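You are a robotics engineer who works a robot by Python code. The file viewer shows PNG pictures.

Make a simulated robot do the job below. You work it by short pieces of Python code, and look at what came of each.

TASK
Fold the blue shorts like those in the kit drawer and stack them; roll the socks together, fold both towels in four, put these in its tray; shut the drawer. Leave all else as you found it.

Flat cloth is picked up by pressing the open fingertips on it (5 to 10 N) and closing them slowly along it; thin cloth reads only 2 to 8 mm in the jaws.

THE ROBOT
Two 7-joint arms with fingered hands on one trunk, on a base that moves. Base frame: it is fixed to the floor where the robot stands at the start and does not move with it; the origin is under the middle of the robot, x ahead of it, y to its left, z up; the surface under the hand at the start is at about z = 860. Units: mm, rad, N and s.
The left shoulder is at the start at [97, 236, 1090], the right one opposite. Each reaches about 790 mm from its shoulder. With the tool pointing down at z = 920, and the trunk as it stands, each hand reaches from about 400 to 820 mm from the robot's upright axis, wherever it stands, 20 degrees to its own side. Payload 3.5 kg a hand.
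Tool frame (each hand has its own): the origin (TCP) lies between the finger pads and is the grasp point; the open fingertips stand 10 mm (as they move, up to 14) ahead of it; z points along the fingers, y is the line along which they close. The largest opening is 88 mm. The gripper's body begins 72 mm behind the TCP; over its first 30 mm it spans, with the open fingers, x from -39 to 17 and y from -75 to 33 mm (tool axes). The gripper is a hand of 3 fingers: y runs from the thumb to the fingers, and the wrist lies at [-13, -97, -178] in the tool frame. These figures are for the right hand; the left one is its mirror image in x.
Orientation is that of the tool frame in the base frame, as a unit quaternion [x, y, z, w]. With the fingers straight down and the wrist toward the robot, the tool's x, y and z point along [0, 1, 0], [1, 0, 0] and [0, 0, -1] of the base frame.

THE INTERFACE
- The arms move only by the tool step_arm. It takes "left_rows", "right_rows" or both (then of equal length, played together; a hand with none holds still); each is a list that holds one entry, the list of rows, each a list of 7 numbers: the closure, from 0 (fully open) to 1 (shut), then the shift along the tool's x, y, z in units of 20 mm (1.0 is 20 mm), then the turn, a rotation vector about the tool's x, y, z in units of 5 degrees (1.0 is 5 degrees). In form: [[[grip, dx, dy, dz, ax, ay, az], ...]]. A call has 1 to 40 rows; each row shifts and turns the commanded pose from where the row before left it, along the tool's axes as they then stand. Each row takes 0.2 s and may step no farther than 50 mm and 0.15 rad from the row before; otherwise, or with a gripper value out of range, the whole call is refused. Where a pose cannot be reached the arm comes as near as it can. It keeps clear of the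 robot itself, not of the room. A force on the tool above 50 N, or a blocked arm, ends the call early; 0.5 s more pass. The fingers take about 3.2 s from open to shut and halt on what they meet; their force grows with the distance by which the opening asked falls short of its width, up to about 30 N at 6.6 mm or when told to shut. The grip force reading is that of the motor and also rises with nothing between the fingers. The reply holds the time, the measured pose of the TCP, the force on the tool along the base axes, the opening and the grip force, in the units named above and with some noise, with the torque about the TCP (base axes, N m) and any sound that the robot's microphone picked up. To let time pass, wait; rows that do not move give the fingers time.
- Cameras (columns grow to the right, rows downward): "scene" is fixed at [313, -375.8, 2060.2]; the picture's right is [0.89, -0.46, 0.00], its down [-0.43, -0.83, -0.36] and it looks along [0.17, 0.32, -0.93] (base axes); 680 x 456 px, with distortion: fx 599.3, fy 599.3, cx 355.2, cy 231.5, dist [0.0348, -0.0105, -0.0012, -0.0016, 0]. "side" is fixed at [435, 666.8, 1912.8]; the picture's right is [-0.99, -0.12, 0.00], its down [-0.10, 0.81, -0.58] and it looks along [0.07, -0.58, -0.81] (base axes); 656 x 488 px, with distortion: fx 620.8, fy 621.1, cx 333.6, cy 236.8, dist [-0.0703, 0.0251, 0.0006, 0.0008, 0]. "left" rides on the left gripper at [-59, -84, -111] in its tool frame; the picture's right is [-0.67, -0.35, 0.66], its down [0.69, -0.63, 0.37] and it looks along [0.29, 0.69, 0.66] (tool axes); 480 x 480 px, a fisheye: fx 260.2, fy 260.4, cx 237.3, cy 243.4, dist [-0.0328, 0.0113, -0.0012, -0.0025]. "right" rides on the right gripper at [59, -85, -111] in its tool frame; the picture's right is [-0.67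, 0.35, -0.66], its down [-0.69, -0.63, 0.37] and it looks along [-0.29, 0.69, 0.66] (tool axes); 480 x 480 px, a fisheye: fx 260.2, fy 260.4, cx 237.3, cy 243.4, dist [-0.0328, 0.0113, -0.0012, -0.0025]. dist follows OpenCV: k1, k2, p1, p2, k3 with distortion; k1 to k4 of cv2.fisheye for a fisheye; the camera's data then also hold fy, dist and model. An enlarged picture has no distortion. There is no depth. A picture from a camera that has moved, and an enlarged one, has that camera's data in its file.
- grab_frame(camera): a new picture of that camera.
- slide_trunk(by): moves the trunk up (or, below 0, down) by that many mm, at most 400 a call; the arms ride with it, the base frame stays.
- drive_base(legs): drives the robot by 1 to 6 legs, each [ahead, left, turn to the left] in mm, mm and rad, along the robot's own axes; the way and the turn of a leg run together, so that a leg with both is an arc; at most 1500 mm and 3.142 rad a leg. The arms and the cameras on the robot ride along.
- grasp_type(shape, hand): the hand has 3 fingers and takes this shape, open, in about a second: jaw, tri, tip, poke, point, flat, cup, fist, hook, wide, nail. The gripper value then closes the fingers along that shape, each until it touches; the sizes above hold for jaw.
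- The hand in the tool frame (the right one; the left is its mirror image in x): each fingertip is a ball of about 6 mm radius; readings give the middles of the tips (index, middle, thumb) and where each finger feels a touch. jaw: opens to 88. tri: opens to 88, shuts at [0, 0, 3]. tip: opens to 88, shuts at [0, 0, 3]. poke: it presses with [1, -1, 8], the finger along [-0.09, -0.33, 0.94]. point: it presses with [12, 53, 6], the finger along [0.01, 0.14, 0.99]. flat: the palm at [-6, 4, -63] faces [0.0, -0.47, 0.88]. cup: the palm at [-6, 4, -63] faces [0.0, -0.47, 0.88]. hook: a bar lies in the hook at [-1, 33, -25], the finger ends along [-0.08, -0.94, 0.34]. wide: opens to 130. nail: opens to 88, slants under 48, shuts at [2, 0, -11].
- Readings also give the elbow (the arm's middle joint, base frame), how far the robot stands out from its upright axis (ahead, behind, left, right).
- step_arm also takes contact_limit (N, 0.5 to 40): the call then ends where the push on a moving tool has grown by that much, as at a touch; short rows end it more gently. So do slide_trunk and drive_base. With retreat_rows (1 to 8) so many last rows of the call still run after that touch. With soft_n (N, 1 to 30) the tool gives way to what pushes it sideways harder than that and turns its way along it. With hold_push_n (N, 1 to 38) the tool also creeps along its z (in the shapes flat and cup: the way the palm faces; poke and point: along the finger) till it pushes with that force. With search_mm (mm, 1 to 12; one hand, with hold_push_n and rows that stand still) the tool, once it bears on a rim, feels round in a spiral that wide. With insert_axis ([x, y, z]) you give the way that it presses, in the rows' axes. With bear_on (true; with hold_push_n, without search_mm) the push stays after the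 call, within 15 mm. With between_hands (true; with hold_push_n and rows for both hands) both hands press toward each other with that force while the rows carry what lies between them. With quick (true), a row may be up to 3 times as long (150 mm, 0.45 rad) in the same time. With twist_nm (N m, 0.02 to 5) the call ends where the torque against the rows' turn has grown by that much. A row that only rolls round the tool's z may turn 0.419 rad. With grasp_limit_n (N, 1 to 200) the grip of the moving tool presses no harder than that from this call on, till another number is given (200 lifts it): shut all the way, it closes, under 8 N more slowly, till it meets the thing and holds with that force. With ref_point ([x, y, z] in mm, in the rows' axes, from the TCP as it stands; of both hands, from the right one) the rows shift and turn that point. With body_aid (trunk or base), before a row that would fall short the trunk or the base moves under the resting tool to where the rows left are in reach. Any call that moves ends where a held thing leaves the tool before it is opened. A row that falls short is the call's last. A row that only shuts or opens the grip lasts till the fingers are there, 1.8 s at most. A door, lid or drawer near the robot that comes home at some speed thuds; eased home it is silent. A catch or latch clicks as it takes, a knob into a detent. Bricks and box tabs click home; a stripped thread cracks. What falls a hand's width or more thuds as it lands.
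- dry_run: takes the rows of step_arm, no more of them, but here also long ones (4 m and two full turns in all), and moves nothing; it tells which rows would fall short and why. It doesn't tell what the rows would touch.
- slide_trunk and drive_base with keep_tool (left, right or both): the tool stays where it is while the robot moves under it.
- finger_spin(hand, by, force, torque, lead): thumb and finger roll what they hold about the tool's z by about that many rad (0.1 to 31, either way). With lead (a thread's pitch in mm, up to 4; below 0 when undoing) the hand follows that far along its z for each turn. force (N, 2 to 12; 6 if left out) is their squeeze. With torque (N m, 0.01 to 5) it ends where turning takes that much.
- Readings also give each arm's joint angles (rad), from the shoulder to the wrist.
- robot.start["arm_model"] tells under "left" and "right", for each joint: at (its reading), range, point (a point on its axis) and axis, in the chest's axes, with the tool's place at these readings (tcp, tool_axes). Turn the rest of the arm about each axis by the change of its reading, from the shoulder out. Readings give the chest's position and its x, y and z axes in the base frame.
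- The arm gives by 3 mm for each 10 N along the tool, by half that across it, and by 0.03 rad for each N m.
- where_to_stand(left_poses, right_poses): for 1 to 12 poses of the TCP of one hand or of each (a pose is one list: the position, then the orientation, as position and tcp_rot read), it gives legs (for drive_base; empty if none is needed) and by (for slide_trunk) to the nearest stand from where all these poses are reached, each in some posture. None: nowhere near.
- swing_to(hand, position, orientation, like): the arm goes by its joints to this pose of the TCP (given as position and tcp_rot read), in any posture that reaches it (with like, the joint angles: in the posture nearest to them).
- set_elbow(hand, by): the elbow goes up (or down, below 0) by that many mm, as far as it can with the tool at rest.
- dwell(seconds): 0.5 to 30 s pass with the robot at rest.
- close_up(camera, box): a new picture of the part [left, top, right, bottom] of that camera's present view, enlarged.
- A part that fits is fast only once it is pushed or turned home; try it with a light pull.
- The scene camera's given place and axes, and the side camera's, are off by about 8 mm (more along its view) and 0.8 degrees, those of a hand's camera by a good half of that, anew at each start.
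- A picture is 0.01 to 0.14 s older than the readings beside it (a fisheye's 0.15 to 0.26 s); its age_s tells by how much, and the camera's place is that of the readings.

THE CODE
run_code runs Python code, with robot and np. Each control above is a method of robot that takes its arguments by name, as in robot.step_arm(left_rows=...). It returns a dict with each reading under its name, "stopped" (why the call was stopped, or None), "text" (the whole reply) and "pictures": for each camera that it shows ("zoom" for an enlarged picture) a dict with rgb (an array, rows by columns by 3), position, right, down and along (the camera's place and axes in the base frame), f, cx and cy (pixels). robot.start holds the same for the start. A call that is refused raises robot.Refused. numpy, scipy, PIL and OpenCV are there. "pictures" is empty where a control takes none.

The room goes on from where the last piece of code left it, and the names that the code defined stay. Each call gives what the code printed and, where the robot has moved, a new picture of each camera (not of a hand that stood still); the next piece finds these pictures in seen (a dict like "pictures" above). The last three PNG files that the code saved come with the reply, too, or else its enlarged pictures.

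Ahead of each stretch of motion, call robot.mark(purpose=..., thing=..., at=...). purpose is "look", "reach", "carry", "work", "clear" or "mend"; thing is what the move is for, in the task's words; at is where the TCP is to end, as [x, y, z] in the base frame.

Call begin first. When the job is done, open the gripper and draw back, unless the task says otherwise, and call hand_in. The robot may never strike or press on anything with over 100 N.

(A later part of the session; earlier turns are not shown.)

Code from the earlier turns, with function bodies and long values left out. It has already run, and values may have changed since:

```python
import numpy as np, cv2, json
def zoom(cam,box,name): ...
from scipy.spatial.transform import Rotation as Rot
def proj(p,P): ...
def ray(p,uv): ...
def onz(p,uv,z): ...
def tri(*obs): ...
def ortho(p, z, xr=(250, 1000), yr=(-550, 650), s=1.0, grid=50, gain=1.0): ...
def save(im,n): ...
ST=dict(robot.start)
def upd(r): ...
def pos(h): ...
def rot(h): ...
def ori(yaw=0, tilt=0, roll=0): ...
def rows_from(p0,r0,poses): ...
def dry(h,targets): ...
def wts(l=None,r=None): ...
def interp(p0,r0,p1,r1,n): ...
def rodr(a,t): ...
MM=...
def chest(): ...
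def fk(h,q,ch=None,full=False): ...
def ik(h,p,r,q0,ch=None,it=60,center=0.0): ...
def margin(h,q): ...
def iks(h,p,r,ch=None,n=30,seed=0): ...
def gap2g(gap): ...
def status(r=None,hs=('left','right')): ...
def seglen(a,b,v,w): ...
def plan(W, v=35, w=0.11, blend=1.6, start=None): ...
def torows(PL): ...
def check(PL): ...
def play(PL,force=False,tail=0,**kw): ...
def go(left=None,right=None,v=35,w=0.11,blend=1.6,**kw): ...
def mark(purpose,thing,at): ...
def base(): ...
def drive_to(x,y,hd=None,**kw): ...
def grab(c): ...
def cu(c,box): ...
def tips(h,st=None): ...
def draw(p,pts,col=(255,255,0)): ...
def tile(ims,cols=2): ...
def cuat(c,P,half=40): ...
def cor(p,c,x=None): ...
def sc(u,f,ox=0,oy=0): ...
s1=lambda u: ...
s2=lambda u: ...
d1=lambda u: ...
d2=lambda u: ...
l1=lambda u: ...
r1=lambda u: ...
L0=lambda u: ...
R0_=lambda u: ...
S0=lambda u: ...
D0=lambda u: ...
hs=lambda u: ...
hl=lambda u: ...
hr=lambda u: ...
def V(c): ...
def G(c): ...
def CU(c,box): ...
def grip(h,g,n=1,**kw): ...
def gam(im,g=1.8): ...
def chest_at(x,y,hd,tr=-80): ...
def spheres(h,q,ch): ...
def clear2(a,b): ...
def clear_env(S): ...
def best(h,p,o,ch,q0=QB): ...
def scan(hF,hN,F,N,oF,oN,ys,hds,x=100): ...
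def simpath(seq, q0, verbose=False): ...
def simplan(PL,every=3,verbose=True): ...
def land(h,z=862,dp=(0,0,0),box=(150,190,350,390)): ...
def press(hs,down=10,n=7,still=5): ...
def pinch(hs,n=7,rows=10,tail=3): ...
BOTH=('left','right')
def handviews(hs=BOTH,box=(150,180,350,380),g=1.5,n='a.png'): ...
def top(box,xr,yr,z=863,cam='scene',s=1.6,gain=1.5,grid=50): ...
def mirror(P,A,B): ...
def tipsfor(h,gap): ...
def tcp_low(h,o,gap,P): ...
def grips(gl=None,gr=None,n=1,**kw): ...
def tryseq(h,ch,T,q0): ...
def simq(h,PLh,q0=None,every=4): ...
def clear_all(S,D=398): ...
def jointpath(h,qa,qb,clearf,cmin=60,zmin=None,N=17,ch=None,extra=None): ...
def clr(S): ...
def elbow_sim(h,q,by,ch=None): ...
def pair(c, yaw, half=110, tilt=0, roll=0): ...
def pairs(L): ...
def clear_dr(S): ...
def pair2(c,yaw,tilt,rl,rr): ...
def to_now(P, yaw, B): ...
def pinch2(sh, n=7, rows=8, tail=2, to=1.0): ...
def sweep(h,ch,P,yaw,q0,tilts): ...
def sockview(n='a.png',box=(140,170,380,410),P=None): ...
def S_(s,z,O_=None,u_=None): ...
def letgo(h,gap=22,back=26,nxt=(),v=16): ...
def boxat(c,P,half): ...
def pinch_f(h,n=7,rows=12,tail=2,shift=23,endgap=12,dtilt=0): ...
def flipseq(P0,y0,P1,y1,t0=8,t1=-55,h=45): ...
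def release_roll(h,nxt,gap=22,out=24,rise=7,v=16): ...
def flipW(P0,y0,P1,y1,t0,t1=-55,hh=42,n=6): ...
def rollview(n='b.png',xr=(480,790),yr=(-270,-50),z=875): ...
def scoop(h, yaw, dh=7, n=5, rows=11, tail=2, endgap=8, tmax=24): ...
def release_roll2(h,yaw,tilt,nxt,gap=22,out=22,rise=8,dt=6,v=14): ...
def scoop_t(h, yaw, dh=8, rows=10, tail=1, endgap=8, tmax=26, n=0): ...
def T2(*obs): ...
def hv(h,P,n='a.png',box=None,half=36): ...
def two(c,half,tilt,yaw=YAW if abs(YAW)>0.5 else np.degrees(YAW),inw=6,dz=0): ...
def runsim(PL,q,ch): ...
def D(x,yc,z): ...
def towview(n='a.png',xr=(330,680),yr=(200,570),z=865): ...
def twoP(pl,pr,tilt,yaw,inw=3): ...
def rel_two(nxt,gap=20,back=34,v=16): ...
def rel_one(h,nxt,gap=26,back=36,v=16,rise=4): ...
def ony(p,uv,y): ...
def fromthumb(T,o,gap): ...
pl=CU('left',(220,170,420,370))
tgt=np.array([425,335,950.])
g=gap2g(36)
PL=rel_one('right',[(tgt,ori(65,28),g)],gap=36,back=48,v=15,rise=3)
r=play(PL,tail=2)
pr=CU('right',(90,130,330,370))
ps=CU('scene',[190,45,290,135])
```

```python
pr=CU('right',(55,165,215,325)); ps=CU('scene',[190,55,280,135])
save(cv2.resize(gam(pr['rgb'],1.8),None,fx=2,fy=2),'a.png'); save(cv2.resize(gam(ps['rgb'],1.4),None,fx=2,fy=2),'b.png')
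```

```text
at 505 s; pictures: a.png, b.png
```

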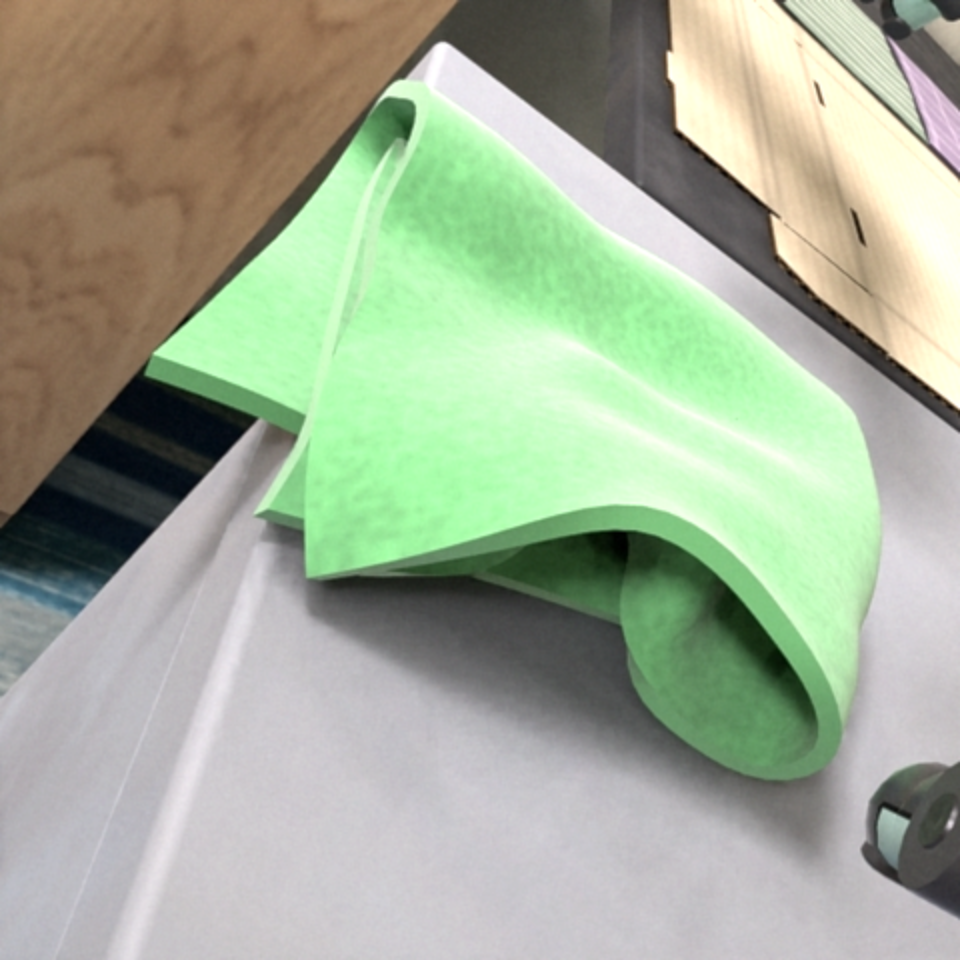

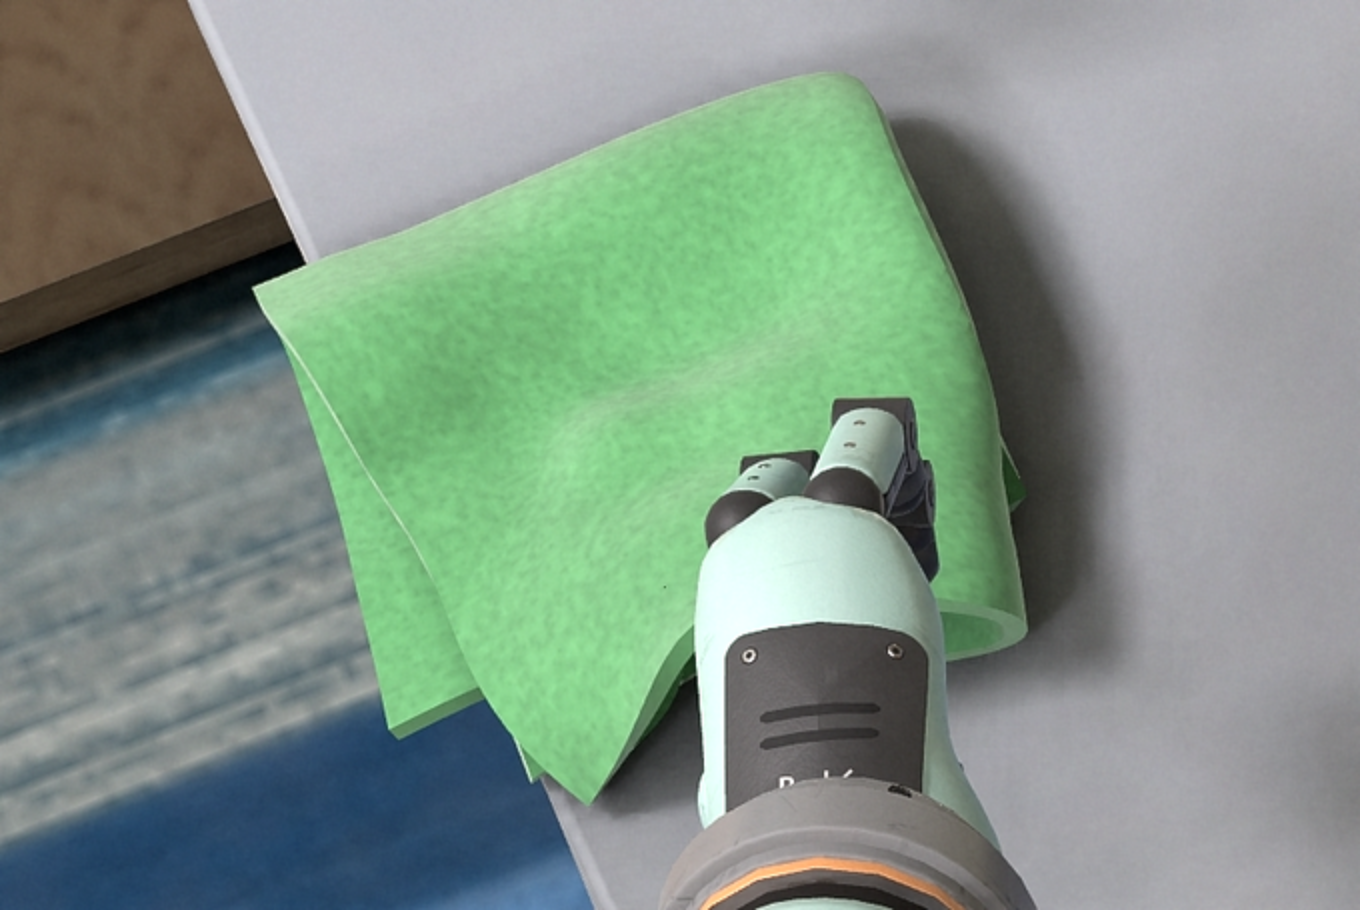

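```python
for n,a,b in [('3rd',(254,516),(533,784)),('bot',(145,375),(398,740)),('top',(307,580),(590,806)),('bulb end',(838,745),(1027,632))]:
    print(n,T2((pr,a,2),(ps,b,2)))
# top layer's end edge, lower boundary
eS=np.array([(590,806),(625,760),(660,715),(692,672)],float)
for u in [(360,572),(420,562),(480,550),(540,538),(600,531),(650,533)]:
    out=[]
    for z in (865,872,879,886,893,900):
        P=onz(pr,np.array(u)/2,z); q=proj(ps,P[None])[0]*2
        out.append((P[:2].round().astype(int).tolist(),int(q[1]-(806-(q[0]-590)*1.31))))
    print(u,out)
```

```text
3rd (array([367.5, 399.5, 865.8]), [0.3, 0.3])
bot (array([348.1, 423.4, 862.6]), [0.2, 0.2])
top (array([375.5, 387.3, 869.2]), [0.3, 0.3])
bulb end (array([466. , 375.4, 886.5]), [3.4, 3.4])
(360, 572) [([384, 398], -19), ([381, 390], -10), ([378, 383], 0), ([375, 375], 9), ([372, 367], 18), ([369, 360], 28)]
(420, 562) [([394, 406], -32), ([390, 398], -22), ([386, 390], -12), ([383, 382], -2), ([379, 374], 8), ([376, 365], 18)]
(480, 550) [([404, 415], -50), ([400, 407], -39), ([396, 398], -28), ([392, 389], -17), ([388, 381], -6), ([384, 372], 4)]
(540, 538) [([416, 426], -70), ([411, 417], -59), ([407, 408], -47), ([402, 399], -35), ([397, 390], -23), ([393, 380], -11)]
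(600, 531) [([430, 436], -84), ([425, 427], -72), ([419, 417], -60), ([414, 408], -47), ([408, 398], -35), ([403, 389], -22)]
(650, 533) [([443, 444], -80), ([437, 434], -69), ([431, 424], -57), ([425, 414], -44), ([419, 404], -32), ([413, 394], -19)]
at 505 s; pictures: none, as the robot has not moved
```

```python
for u in [(430,575),(455,630),(480,690),(510,735)]: print('top near edge',onz(ps,np.array(u)/2,876).round())
for u in [(385,715),(375,670),(360,600)]: print('bottom near edge',onz(ps,np.array(u)/2,866).round())
print(ori(0,0,60).apply([0,0,1]).round(2))
```

```text
top near edge [368. 447. 876.]
top near edge [367. 432. 876.]
top near edge [366. 417. 876.]
top near edge [368. 405. 876.]
bottom near edge [348. 428. 866.]
bottom near edge [350. 438. 866.]
bottom near edge [354. 455. 866.]
[ 0.    0.87 -0.5 ]
at 505 s; pictures: none, as the robot has not moved
```

```python
def simW(W,bx,by,hd=-2.27,tr=0,q=None,start=None,v=30):
    ch=chest_at(bx,by,hd,tr); q=q or {h:np.array(ST[h+'_joint angles']) for h in BOTH}
    st=start or {h:(lambda f:(f[0],Rot.from_matrix(f[1]),0.5))(fk(h,q[h],ch,True)) for h in BOTH}
    W={h:W.get(h) or [st[h]] for h in BOTH}
    return runsim(plan(W,v,0.11,1.6,start=st),q,ch)
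g=0.6
for bx,by in [(-150,500),(-180,500),(-128,405)]:
  for t in (58,72):
    print(bx,by,t)
    q1=simW({'right':[((335,415,900),ori(25,t-10),g),((356,433,865),ori(15,t),g)],'left':[((400,by+130,1000),ori(-40,20),g),((400,by+150,1020),ori(0,5,-40),g)]},bx,by)
    q2=simW({'right':[((390,425,950),ori(10,40),1),((420,400,1100),ori(5,15),1),((430,400,1240),ori(0,5,20),1)],'left':[((430,520,1020),ori(0,0,-75),g)]},bx,by,q=q1)
print(MM['left']['rng'].round(2))
```

```text
-150 500 58
err,marg,arms,env [  0.3    0.02 208.47  61.92] {'left': ([2.61, 1.39, -2.55, 2.08, 0.92, -0.12, 2.1], [96.0, 931.0, 1278.0]), 'right': ([0.23, 0.21, -0.52, 2.12, -0.52, -0.59, 0.91], [-56.0, 211.0, 780.0])}
err,marg,arms,env [  0.25   0.05 151.66  62.87] {'left': ([1.44, 1.19, -1.24, 1.93, 0.46, -0.24, 2.64], [179.0, 935.0, 1090.0]), 'right': ([2.06, -0.2, 0.92, 1.41, 0.64, -2.81, 1.17], [194.0, 416.0, 1151.0])}
-150 500 72
err,marg,arms,env [  0.29   0.02 210.58  61.29] {'left': ([2.61, 1.39, -2.55, 2.08, 0.92, -0.12, 2.1], [96.0, 931.0, 1278.0]), 'right': ([0.06, -0.09, -0.33, 1.97, -0.38, 0.07, 0.2], [-106.0, 296.0, 779.0])}
err,marg,arms,env [  0.14   0.02 148.54  60.65] {'left': ([1.44, 1.19, -1.24, 1.93, 0.46, -0.24, 2.64], [179.0, 935.0, 1090.0]), 'right': ([2.1, -0.23, 1.0, 1.41, 0.49, -2.72, 1.05], [188.0, 424.0, 1157.0])}
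-180 500 58
err,marg,arms,env [  0.3    0.02 208.42  61.92] {'left': ([2.57, 1.3, -2.55, 1.96, 1.17, -0.02, 1.84], [85.0, 912.0, 1283.0]), 'right': ([0.3, 0.18, -0.47, 2.03, -0.46, -0.56, 0.87], [-62.0, 219.0, 782.0])}
err,marg,arms,env [  0.2    0.05 151.6   62.87] {'left': ([1.44, 1.13, -1.22, 1.8, 0.78, -0.18, 2.27], [160.0, 922.0, 1084.0]), 'right': ([2.0, -0.08, 0.77, 1.25, 0.73, -2.67, 1.18], [182.0, 382.0, 1147.0])}
-180 500 72
err,marg,arms,env [  0.29   0.02 210.65  61.29] {'left': ([2.57, 1.3, -2.55, 1.96, 1.17, -0.02, 1.84], [85.0, 912.0, 1283.0]), 'right': ([0.16, -0.1, -0.28, 1.88, -0.33, 0.07, 0.17], [-106.0, 296.0, 778.0])}
err,marg,arms,env [  0.13   0.02 148.5   60.65] {'left': ([1.44, 1.13, -1.22, 1.8, 0.78, -0.17, 2.27], [160.0, 922.0, 1084.0]), 'right': ([2.09, -0.16, 0.98, 1.26, 0.4, -2.52, 0.94], [167.0, 406.0, 1163.0])}
-128 405 58
err,marg,arms,env [  0.3    0.02 138.89  61.93] {'left': ([2.64, 1.46, -2.55, 2.17, 0.93, -0.19, 2.1], [103.0, 850.0, 1271.0]), 'right': ([0.39, 0.15, -0.84, 2.01, -0.77, -0.91, 1.29], [11.0, 144.0, 784.0])}
err,marg,arms,env [  0.2    0.02 102.97  62.89] {'left': ([1.35, 1.48, -1.25, 2.01, 0.69, 0.03, 2.29], [135.0, 893.0, 1117.0]), 'right': ([2.03, -0.31, 0.7, 1.38, 0.75, -2.81, 1.44], [200.0, 349.0, 1133.0])}
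-128 405 72
err,marg,arms,env [  0.27   0.02 145.81  61.25] {'left': ([2.64, 1.46, -2.55, 2.17, 0.93, -0.19, 2.1], [103.0, 850.0, 1271.0]), 'right': ([-0.06, -0.38, -0.46, 1.85, -0.59, 0.2, 0.04], [-107.0, 287.0, 807.0])}
err,marg,arms,env [  0.21   0.02 101.49  60.62] {'left': ([1.36, 1.48, -1.25, 2.01, 0.69, 0.03, 2.29], [135.0, 893.0, 1117.0]), 'right': ([2.03, -0.31, 0.7, 1.38, 0.75, -2.81, 1.44], [200.0, 349.0, 1133.0])}
[[-1.15  2.97]
 [-0.4   2.57]
 [-2.57  2.57]
 [ 0.03  2.51]
 [-2.86  2.86]
 [-2.86  2.86]
 [-3.    3.  ]]
at 505 s; pictures: none, as the robot has not moved
```

```python
def dryat(W,bx,by,v=60,w=0.2):
    off=np.r_[np.array([bx,by])-base()[:2],0]
    PL=plan({h:[(np.array(p,float)-off,o,g) for p,o,g in W[h]] for h in W},v,w)
    return check(PL)
g=0.6
for t in (58,70):
    print(t,dryat({'right':[((335,415,900),ori(25,t-10),g),((356,433,865),ori(15,t),g),((390,425,950),ori(10,40),1),((420,400,1100),ori(5,15),1),((440,400,1240),ori(0,5,20),1)]},-160,500))
print(dryat({'left':[((400,630,1000),ori(-40,20),g),((420,620,1020),ori(0,5,-40),g),((440,520,1020),ori(0,0,-75),g),((440,600,1150),ori(0,0,-30),g)]},-160,500))
```

```text
58 ['every row is in reach']
70 ['every row is in reach']
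['left hand would fall short: row 15, 16, 17 (row 15: joint 3, 7 at its end (1 is at the shoulder); short by 6.0 mm and 0.035 rad; another posture of the arm reaches the last pose; with body_aid the robot looks for a place from which the rows are in reach)']
at 505 s; pictures: scene, side
```

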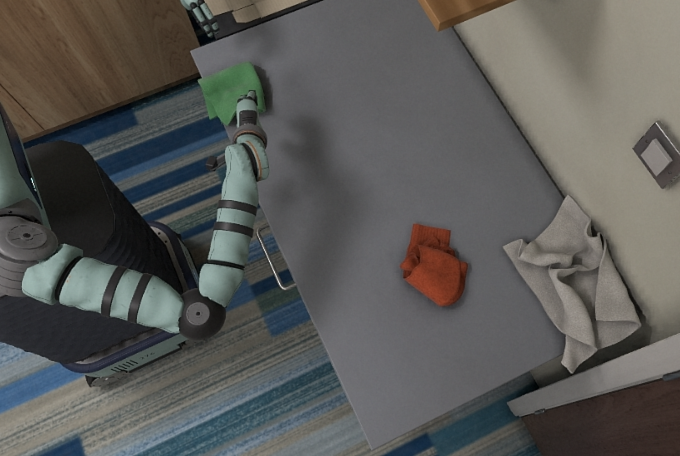

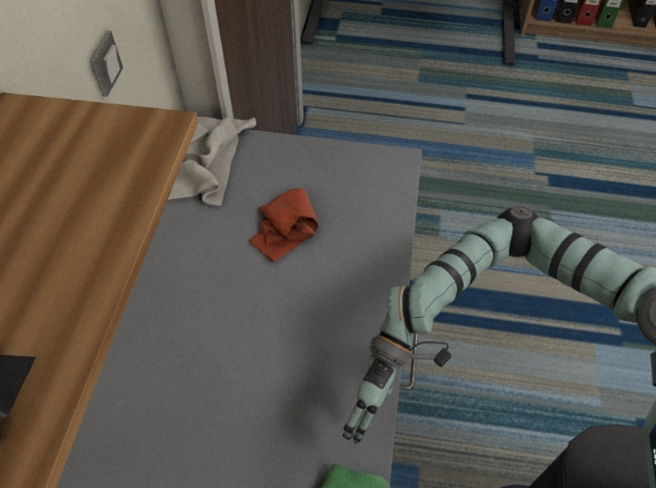

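```python
mark('mend','green towel',(342,429,866))
r=drive_to(-160,500,np.radians(-2.27)); status(r,BOTH)
g=gap2g(26); o=ori(15,68)
r=go(right=[((335,412,915),ori(35,50),g),((322,423,872),o,g),((340,428,866),o,g)],left=[((405,650,1010),ori(-45,20),gap2g(40))],v=26,tail=1); status(r,BOTH); print(tips('right'))
pr=CU('right',(110,170,350,410)); ps=CU('scene',[180,55,280,145])
save(tile([cv2.resize(gam(ps['rgb'],1.4),(860,640)),cv2.resize(gam(pr['rgb'],1.7),(640,640))],2),'a.png')
```

```text
stopped: None | t 506.9 {}
left p [399.4, 662.4, 964.3] F [0.6, -0.5, 0.0] gap 30.3 gf 0.0 q [1.94, 1.34, -2.0, 1.6, -0.08, 0.92, 1.12] el [141.0, 942.0, 1192.0]
right p [393.1, 425.7, 949.4] F [-0.8, 1.0, -0.1] gap 37.1 gf 0.1 q [1.14, 0.99, -0.78, 1.81, 1.85, -0.75, -0.16] el [135.0, 59.0, 1017.0]
base [-160.0, 503.0, -0.038] trunk [-174.0, 281.0]
stopped: None | t 510.0 {"left joints allow a turn about the tool's z of": [6.283, -2.618], "right joints allow a turn about the tool's z of": [0.0, -3.491]}
left p [404.3, 650.5, 1009.8] F [1.7, 0.2, 0.5] gap 39.1 gf 0.2 q [2.53, 1.32, -2.49, 1.99, 0.12, 0.04, 1.9] el [102.0, 917.0, 1286.0]
right p [339.8, 428.0, 866.0] F [-0.2, 0.4, 1.5] gap 25.8 gf 0.1 q [0.04, -0.04, -0.35, 2.03, -0.37, -0.05, 0.28] el [-123.0, 282.0, 786.0]
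base [-160.0, 502.9, -0.038] trunk [-174.0, 281.0]
[[348.15137421 435.33565478 882.88853806]
 [352.2025537  422.13613421 882.91306418]
 [335.43988328 426.62148319 847.56473288]]
at 510 s; pictures: scene, right, left, side, a.png
```

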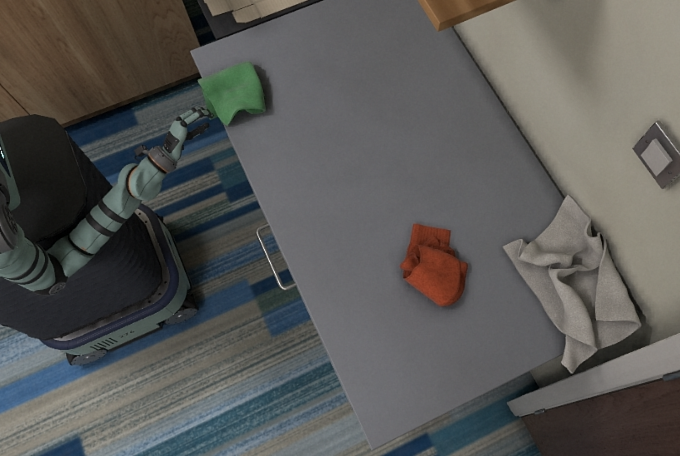

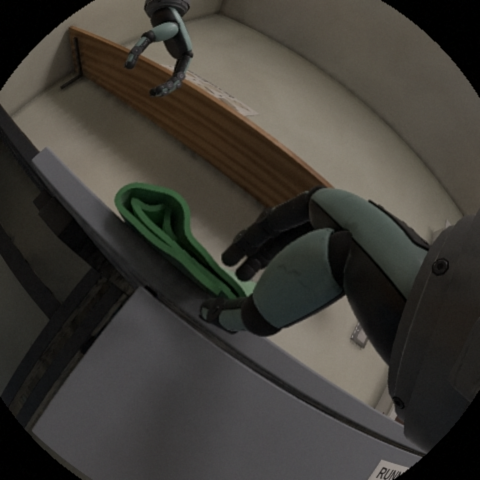

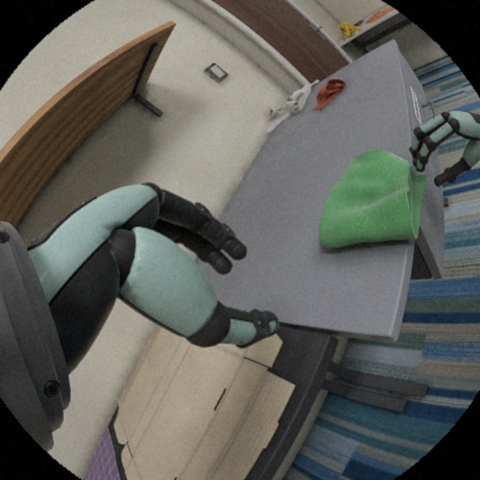

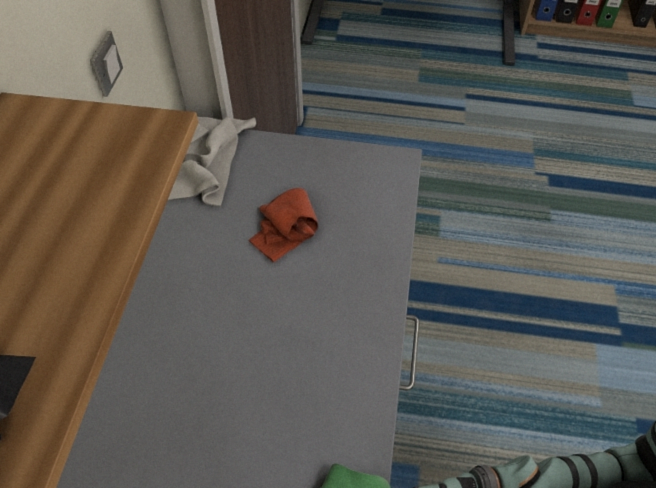

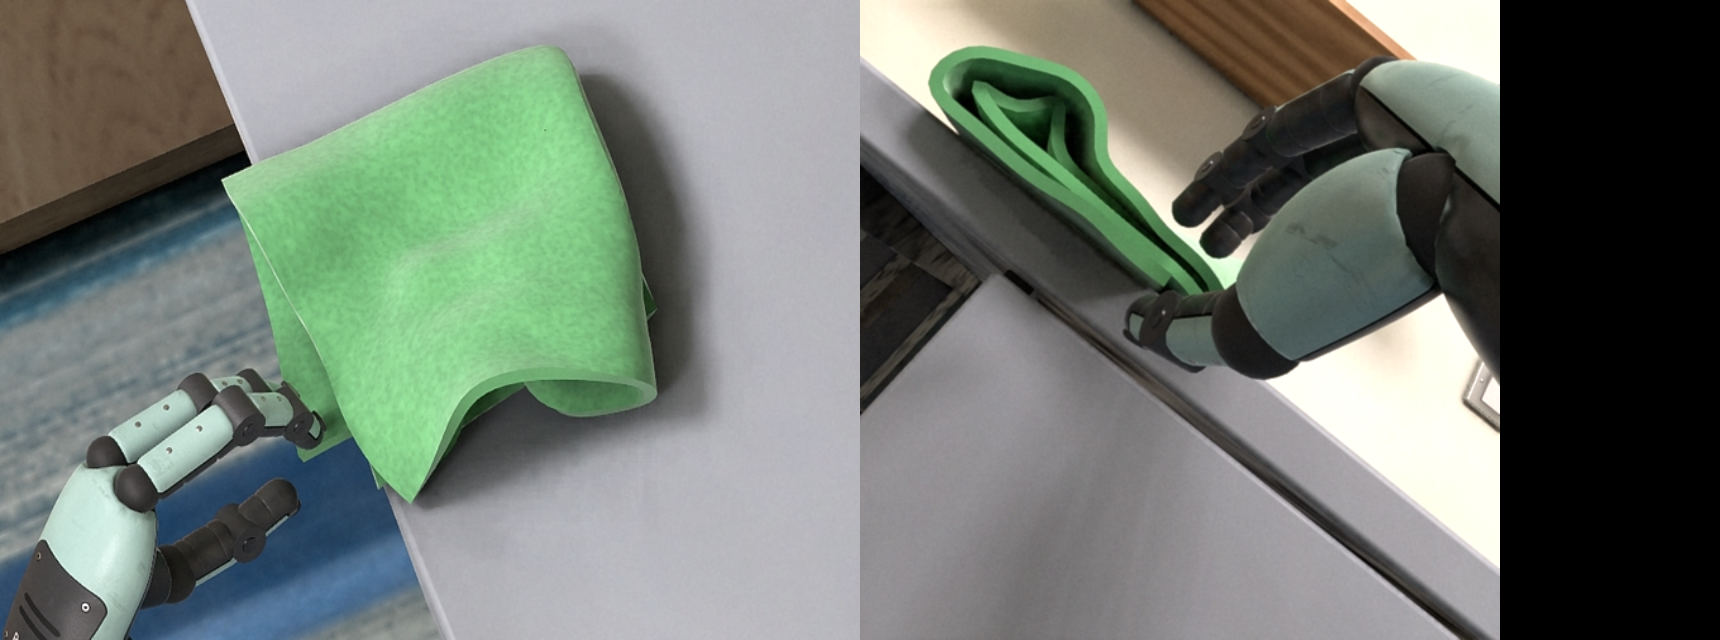

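```python
pr=CU('right',(170,240,270,340)); ps=CU('scene',[192,95,242,135])
a=draw(pr,list(tips('right'))+[[348,423,863],[348.5,433,864],[350,443,865]]); b=draw(ps,list(tips('right'))+[[348,423,863]])
save(tile([cv2.resize(gam(b,1.4),(860,640)),cv2.resize(gam(a,2.0),(640,640))],2),'a.png')
```

```text
at 510 s; pictures: a.png
```

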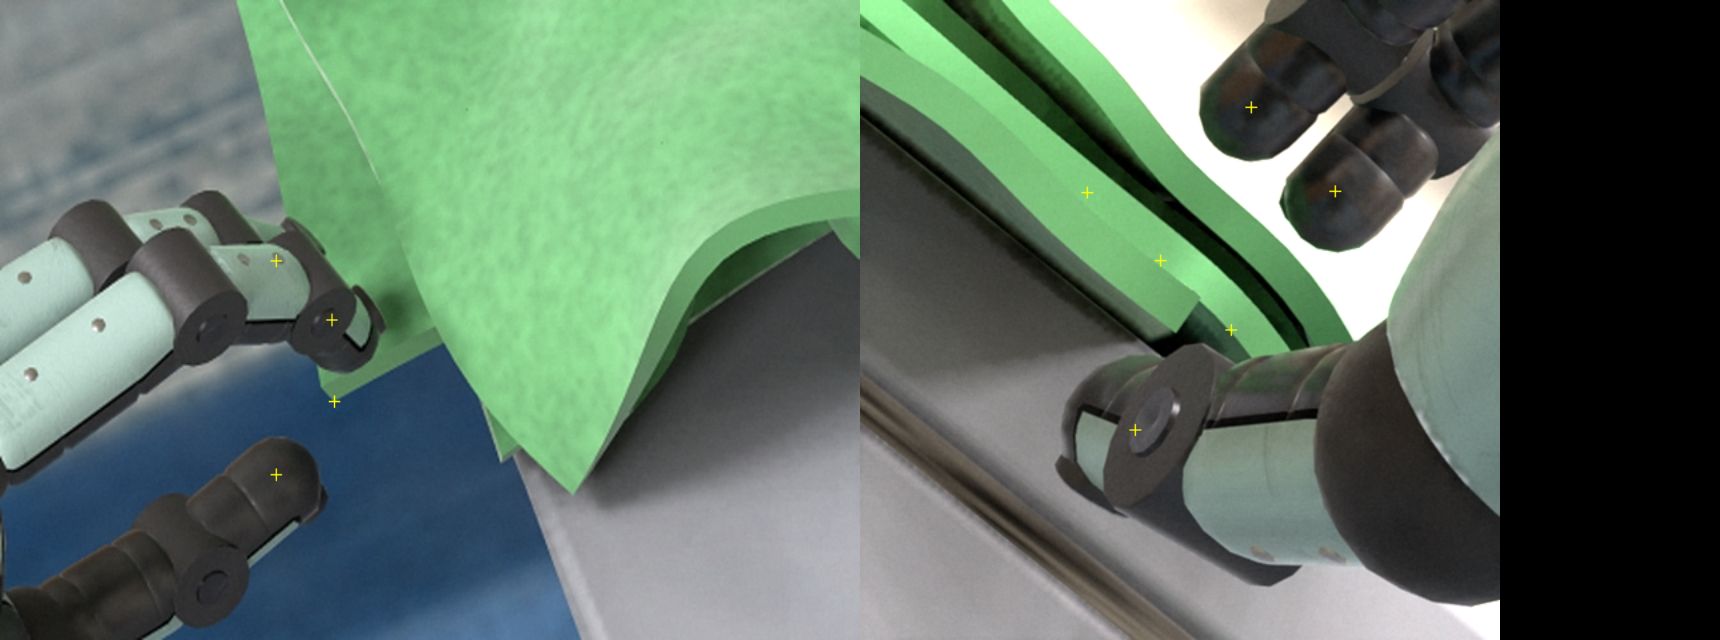

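```python
o=ori(15,72); tgt=np.array([355,437,863.])
mark('mend','green towel',tgt)
r=go(right=[(tgt,o,gap2g(16))],v=10)
r=pinch(['right'],0,4,2); status(r,['right']); print(tips('right'))
pr=CU('right',(130,200,310,380)); ps=CU('scene',[192,85,252,135])
save(tile([cv2.resize(gam(ps['rgb'],1.4),(860,640)),cv2.resize(gam(pr['rgb'],2.0),(640,640))],2),'a.png')
```

```text
stopped: None | t 513.2 {'left_mean force': [1.44, 0.69, -0.01], 'right_mean force': [0.66, -0.54, 2.19], "right joints allow a turn about the tool's z of": [0.0, -3.491]}
right p [354.8, 437.5, 862.8] F [0.5, 0.1, 2.7] gap 6.5 gf 29.8 q [0.07, -0.12, -0.31, 1.92, -0.43, 0.11, 0.21] el [-112.0, 303.0, 787.0]
base [-160.0, 502.9, -0.038] trunk [-174.0, 281.0]
[[357.73244045 442.1215356  869.8916995 ]
 [362.32833934 428.95613048 869.79259611]
 [353.26784165 437.29430384 860.03953267]]
at 513 s; pictures: scene, right, side, a.png
```

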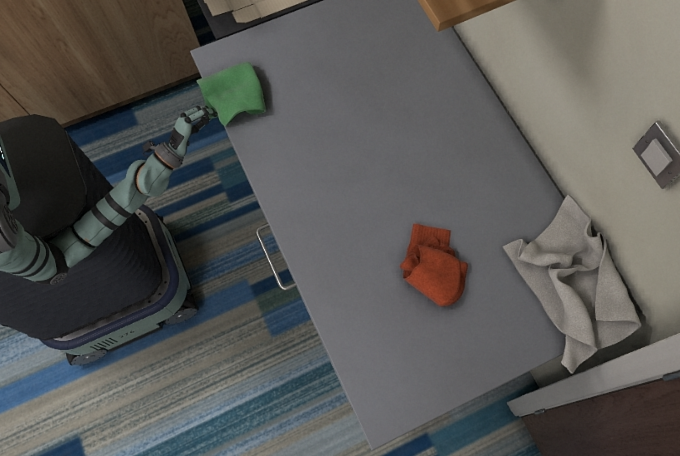

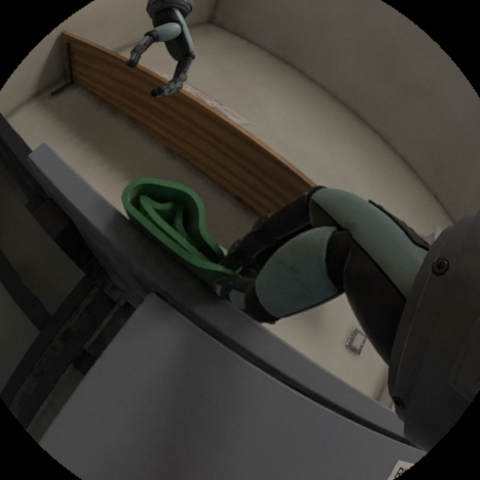

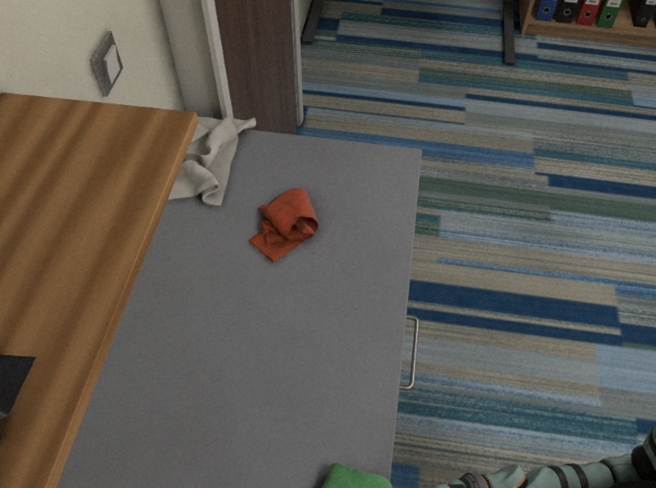

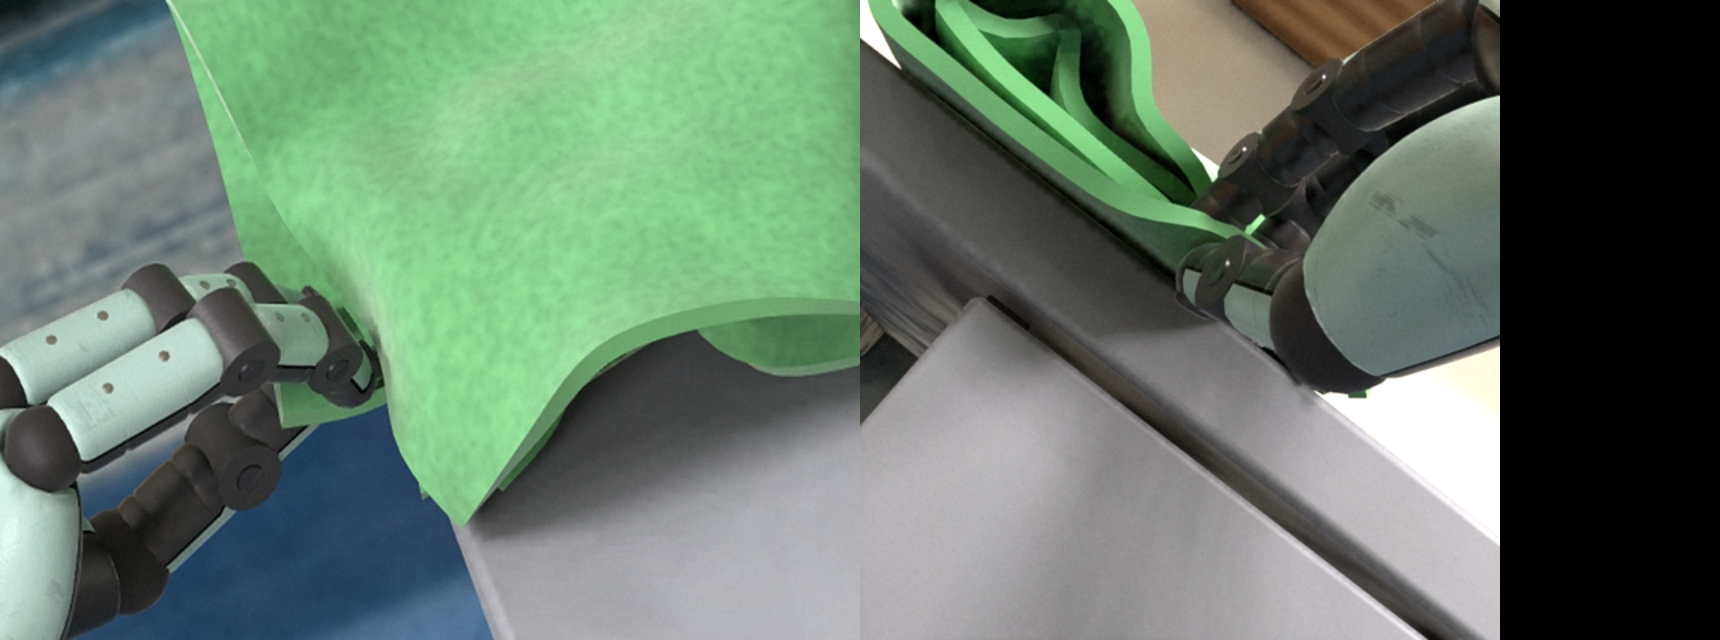

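```python
tgt=np.array([440,410,1225.])
mark('mend','green towel',tgt)
r=go(right=[((352,425,885),ori(15,62),1.0),((385,410,980),ori(12,40),1.0),((420,408,1110),ori(8,20),1.0),(tgt,ori(5,10,15),1.0)],v=26,tail=3); status(r,['right'])
ps=CU('scene',[120,0,320,150]); pl=CU('left',(240,20,480,260))
save(tile([cv2.resize(gam(ps['rgb'],1.4),(860,640)),cv2.resize(gam(G('left')['rgb'],1.4),(640,640))],2),'a.png')
```

```text
stopped: None | t 517.5 {'left_mean force': [1.76, -1.01, 0.93], 'right_mean force': [-0.96, 0.47, -1.45], "right joints allow a turn about the tool's z of": [1.571, -1.745]}
right p [439.5, 408.8, 1225.3] F [-0.9, 0.8, -1.2] gap 1.0 gf 30.4 q [1.72, 0.41, -0.09, 1.44, 1.61, -2.49, 1.6] el [227.0, 242.0, 1120.0]
base [-159.9, 502.9, -0.038] trunk [-174.0, 281.0]
at 518 s; pictures: scene, right, side, a.png
```

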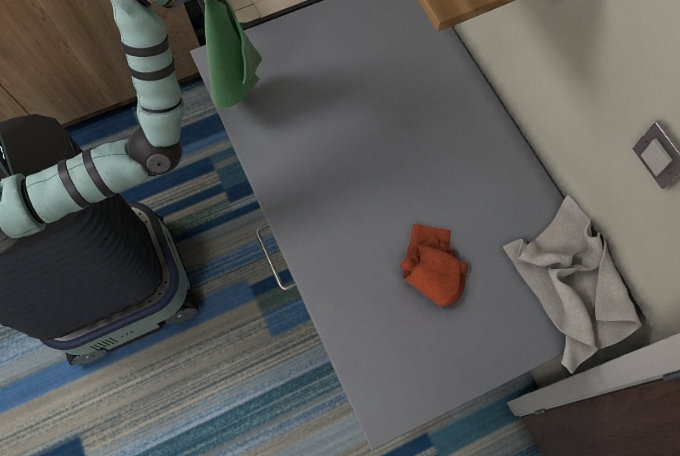

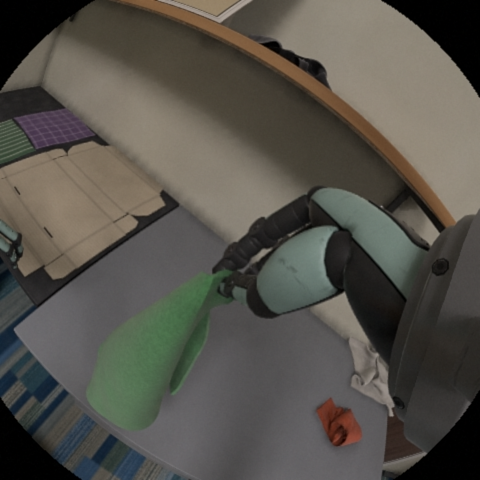

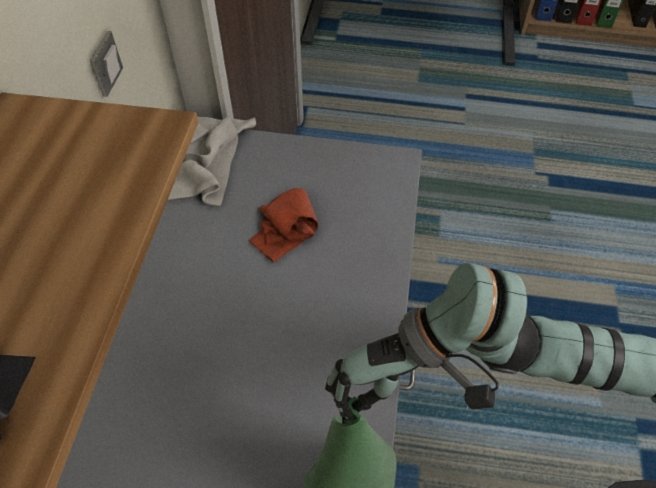

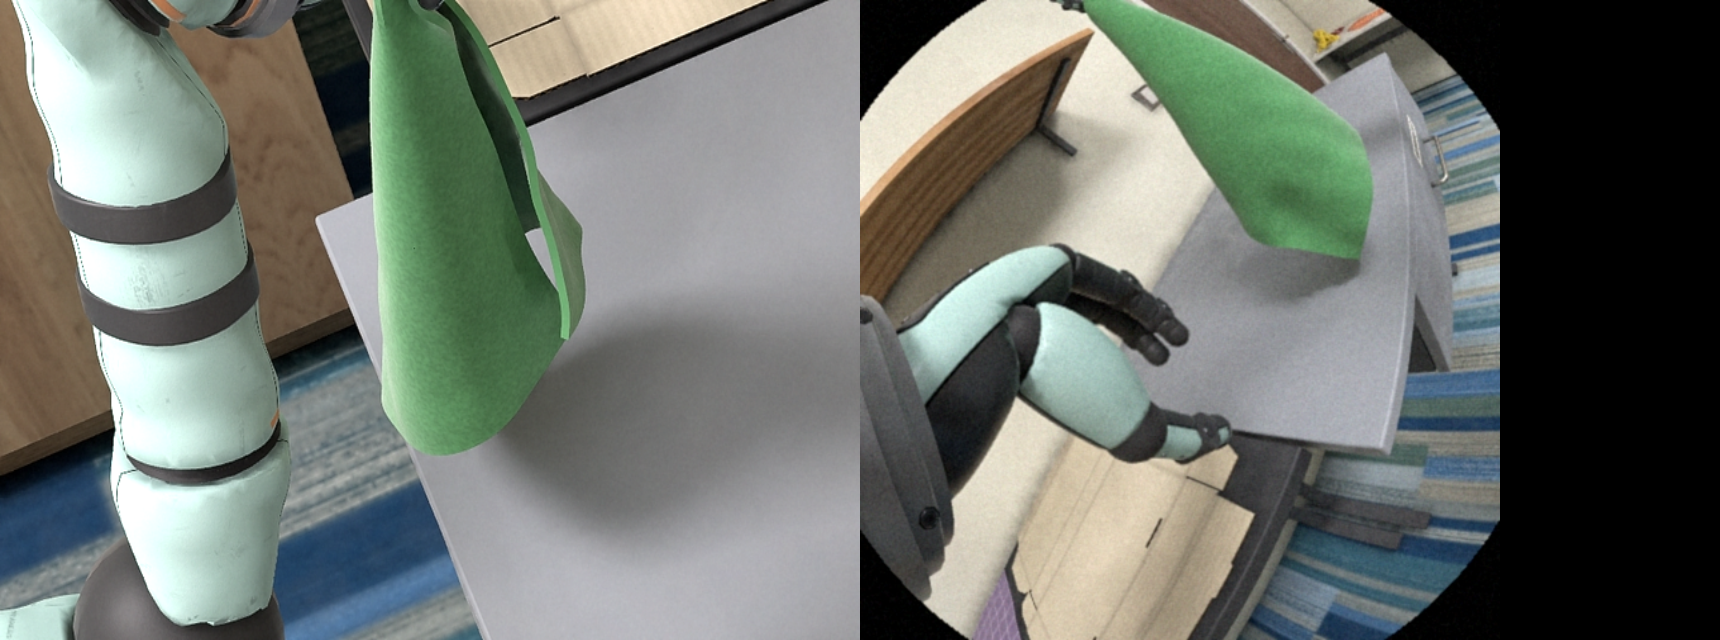

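```python
pr=CU('right',(70,240,270,440)); ps=CU('scene',[180,0,290,120]); pl=CU('left',(180,0,420,220)); pd=CU('side',[270,390,430,488])
save(cv2.resize(gam(pr['rgb'],1.7),None,fx=2,fy=2),'a.png'); save(cv2.resize(gam(ps['rgb'],1.5),None,fx=2,fy=2),'b.png'); save(cv2.resize(gam(pl['rgb'],1.4),None,fx=2,fy=2),'c.png')
```

```text
at 520 s; pictures: a.png, b.png, c.png
```

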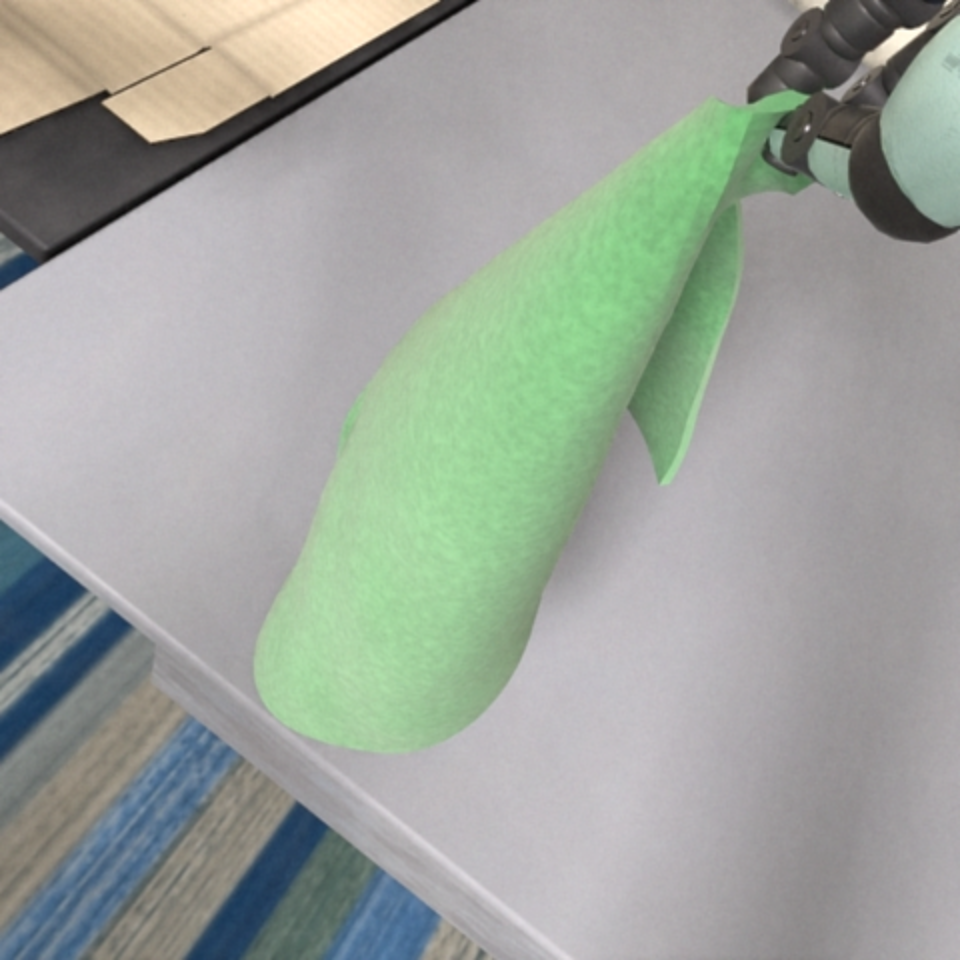

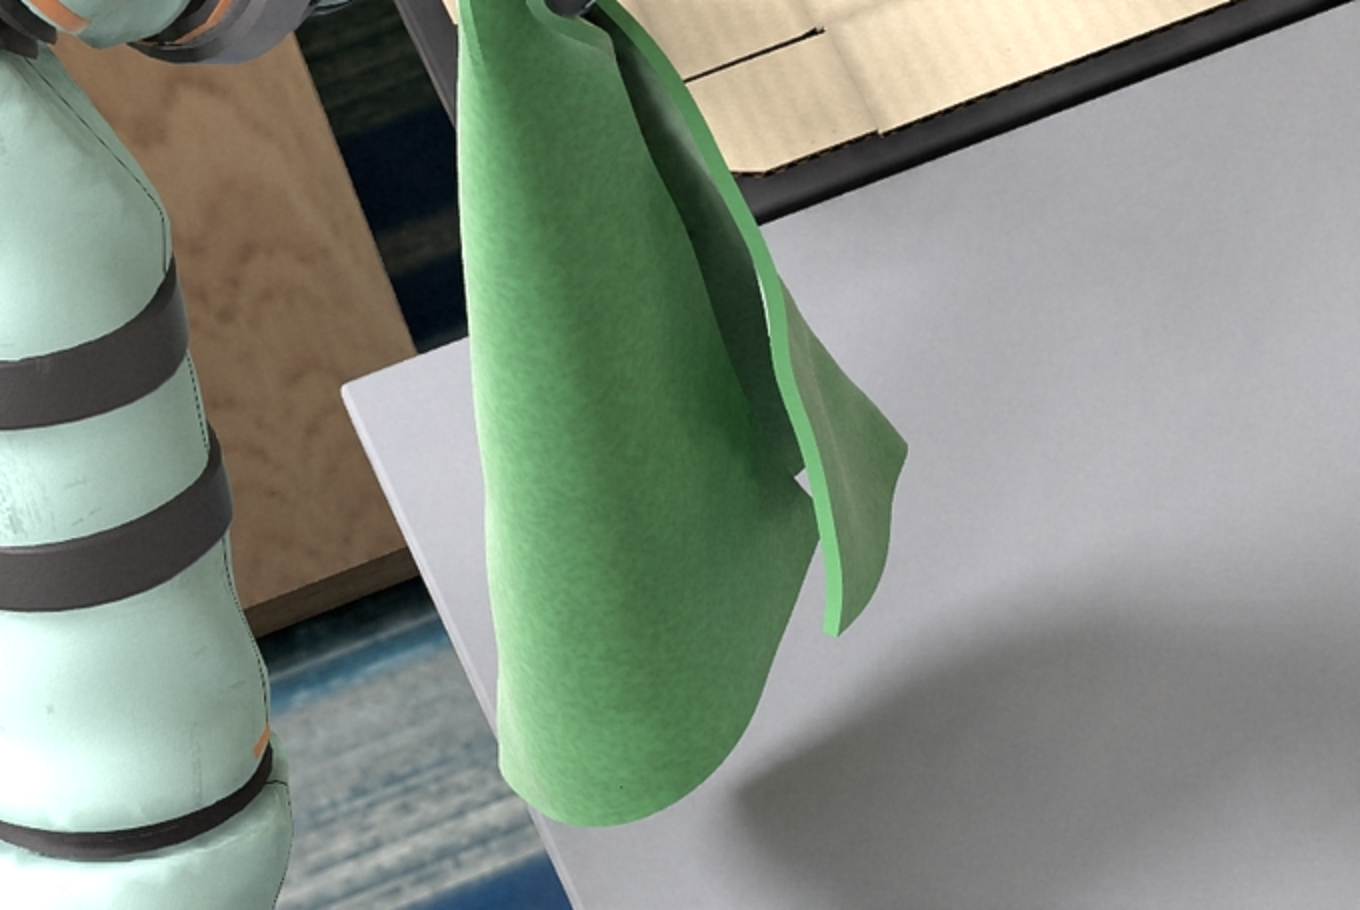

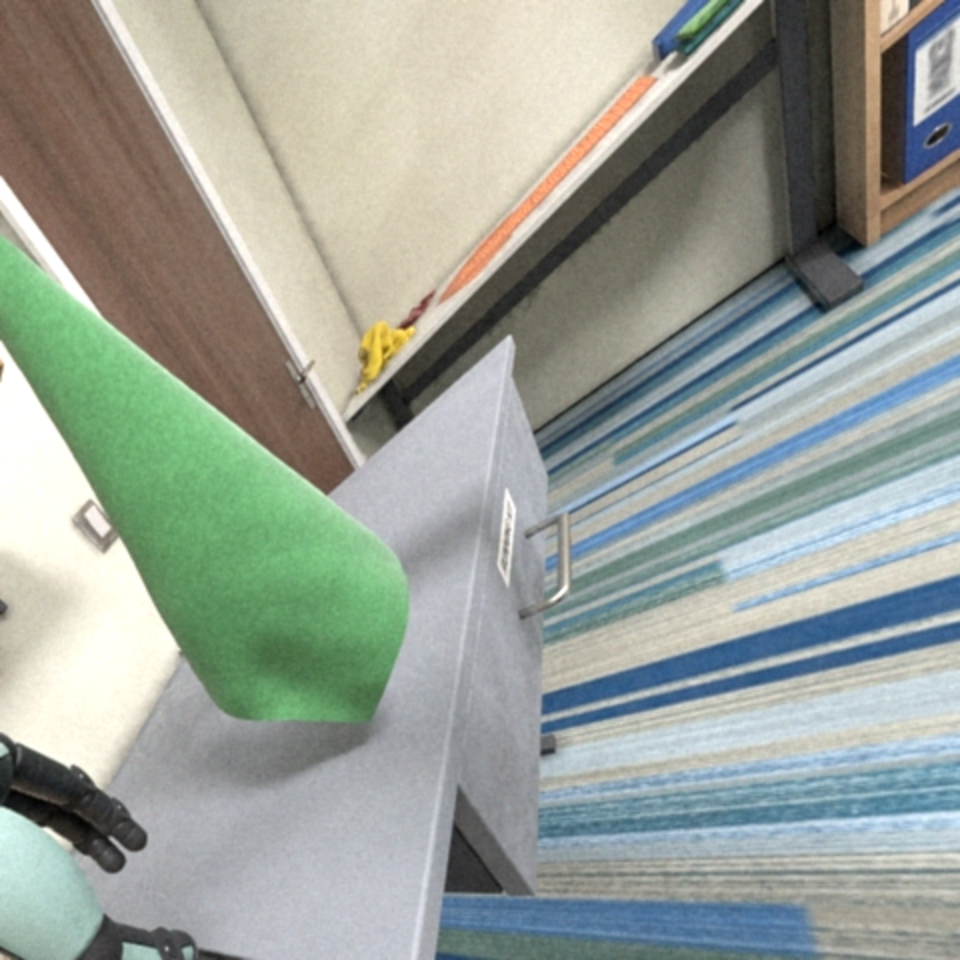

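```python
C=T2((pr,(666,485),2),(ps,(831,635),2)); print('corner',C)
# edge above the corner: match along epipolar lines
eR=np.array([(666,485),(690,420),(712,360),(735,300),(742,260),(738,210)],float)
def match(pa,ua,pb,curve,s=2,zs=np.arange(850,1240,2.)):
    cv=np.vstack([np.linspace(curve[i],curve[i+1],30) for i in range(len(curve)-1)])
    o_,d=ray(pa,np.array(ua)/s); Ps=np.array([o_+d*(z-o_[2])/d[2] for z in zs]); uv=proj(pb,Ps)*s
    dd=np.linalg.norm(uv[:,None]-cv[None],axis=2).min(1); i=dd.argmin(); return Ps[i].round(),dd[i].round(1)
for u in [(832,560),(815,480),(785,380),(770,290),(735,200)]: print('upper edge',match(ps,u,pr,eR))
eR2=np.array([(662,485),(648,445),(628,408)],float)
for u in [(865,600),(885,555),(893,490)]: print('lower edge',match(ps,u,pr,eR2))
print('lowest',T2((pl,(368,722),2),(pr,(345,425),2)))
print('fold bottom',T2((pl,(240,718),2),(ps,(907,448),2)))
print('3rd corner?',[onz(ps,np.array((820,520))/2,z).round() for z in (950,975,1000)])
```

```text
corner (array([ 457.4,  349.6, 1026.5]), [1.7, 1.7])
upper edge (array([ 463.,  356., 1046.]), np.float64(1.1))
upper edge (array([ 465.,  363., 1070.]), np.float64(2.3))
upper edge (array([ 467.,  373., 1098.]), np.float64(2.3))
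upper edge (array([ 471.,  381., 1122.]), np.float64(2.6))
upper edge (array([ 470.,  390., 1146.]), np.float64(0.4))
lower edge (array([ 470.,  361., 1018.]), np.float64(0.8))
lower edge (array([ 481.,  375., 1012.]), np.float64(4.4))
lower edge (array([ 489.,  382., 1028.]), np.float64(46.7))
lowest (array([430.1, 458. , 899.9]), [22.0, 22.0])
fold bottom (array([503.6, 447.9, 942.5]), [11.3, 11.3])
3rd corner? [array([480., 440., 950.]), array([476., 421., 975.]), array([ 472.,  403., 1000.])]
at 520 s; pictures: none, as the robot has not moved
```

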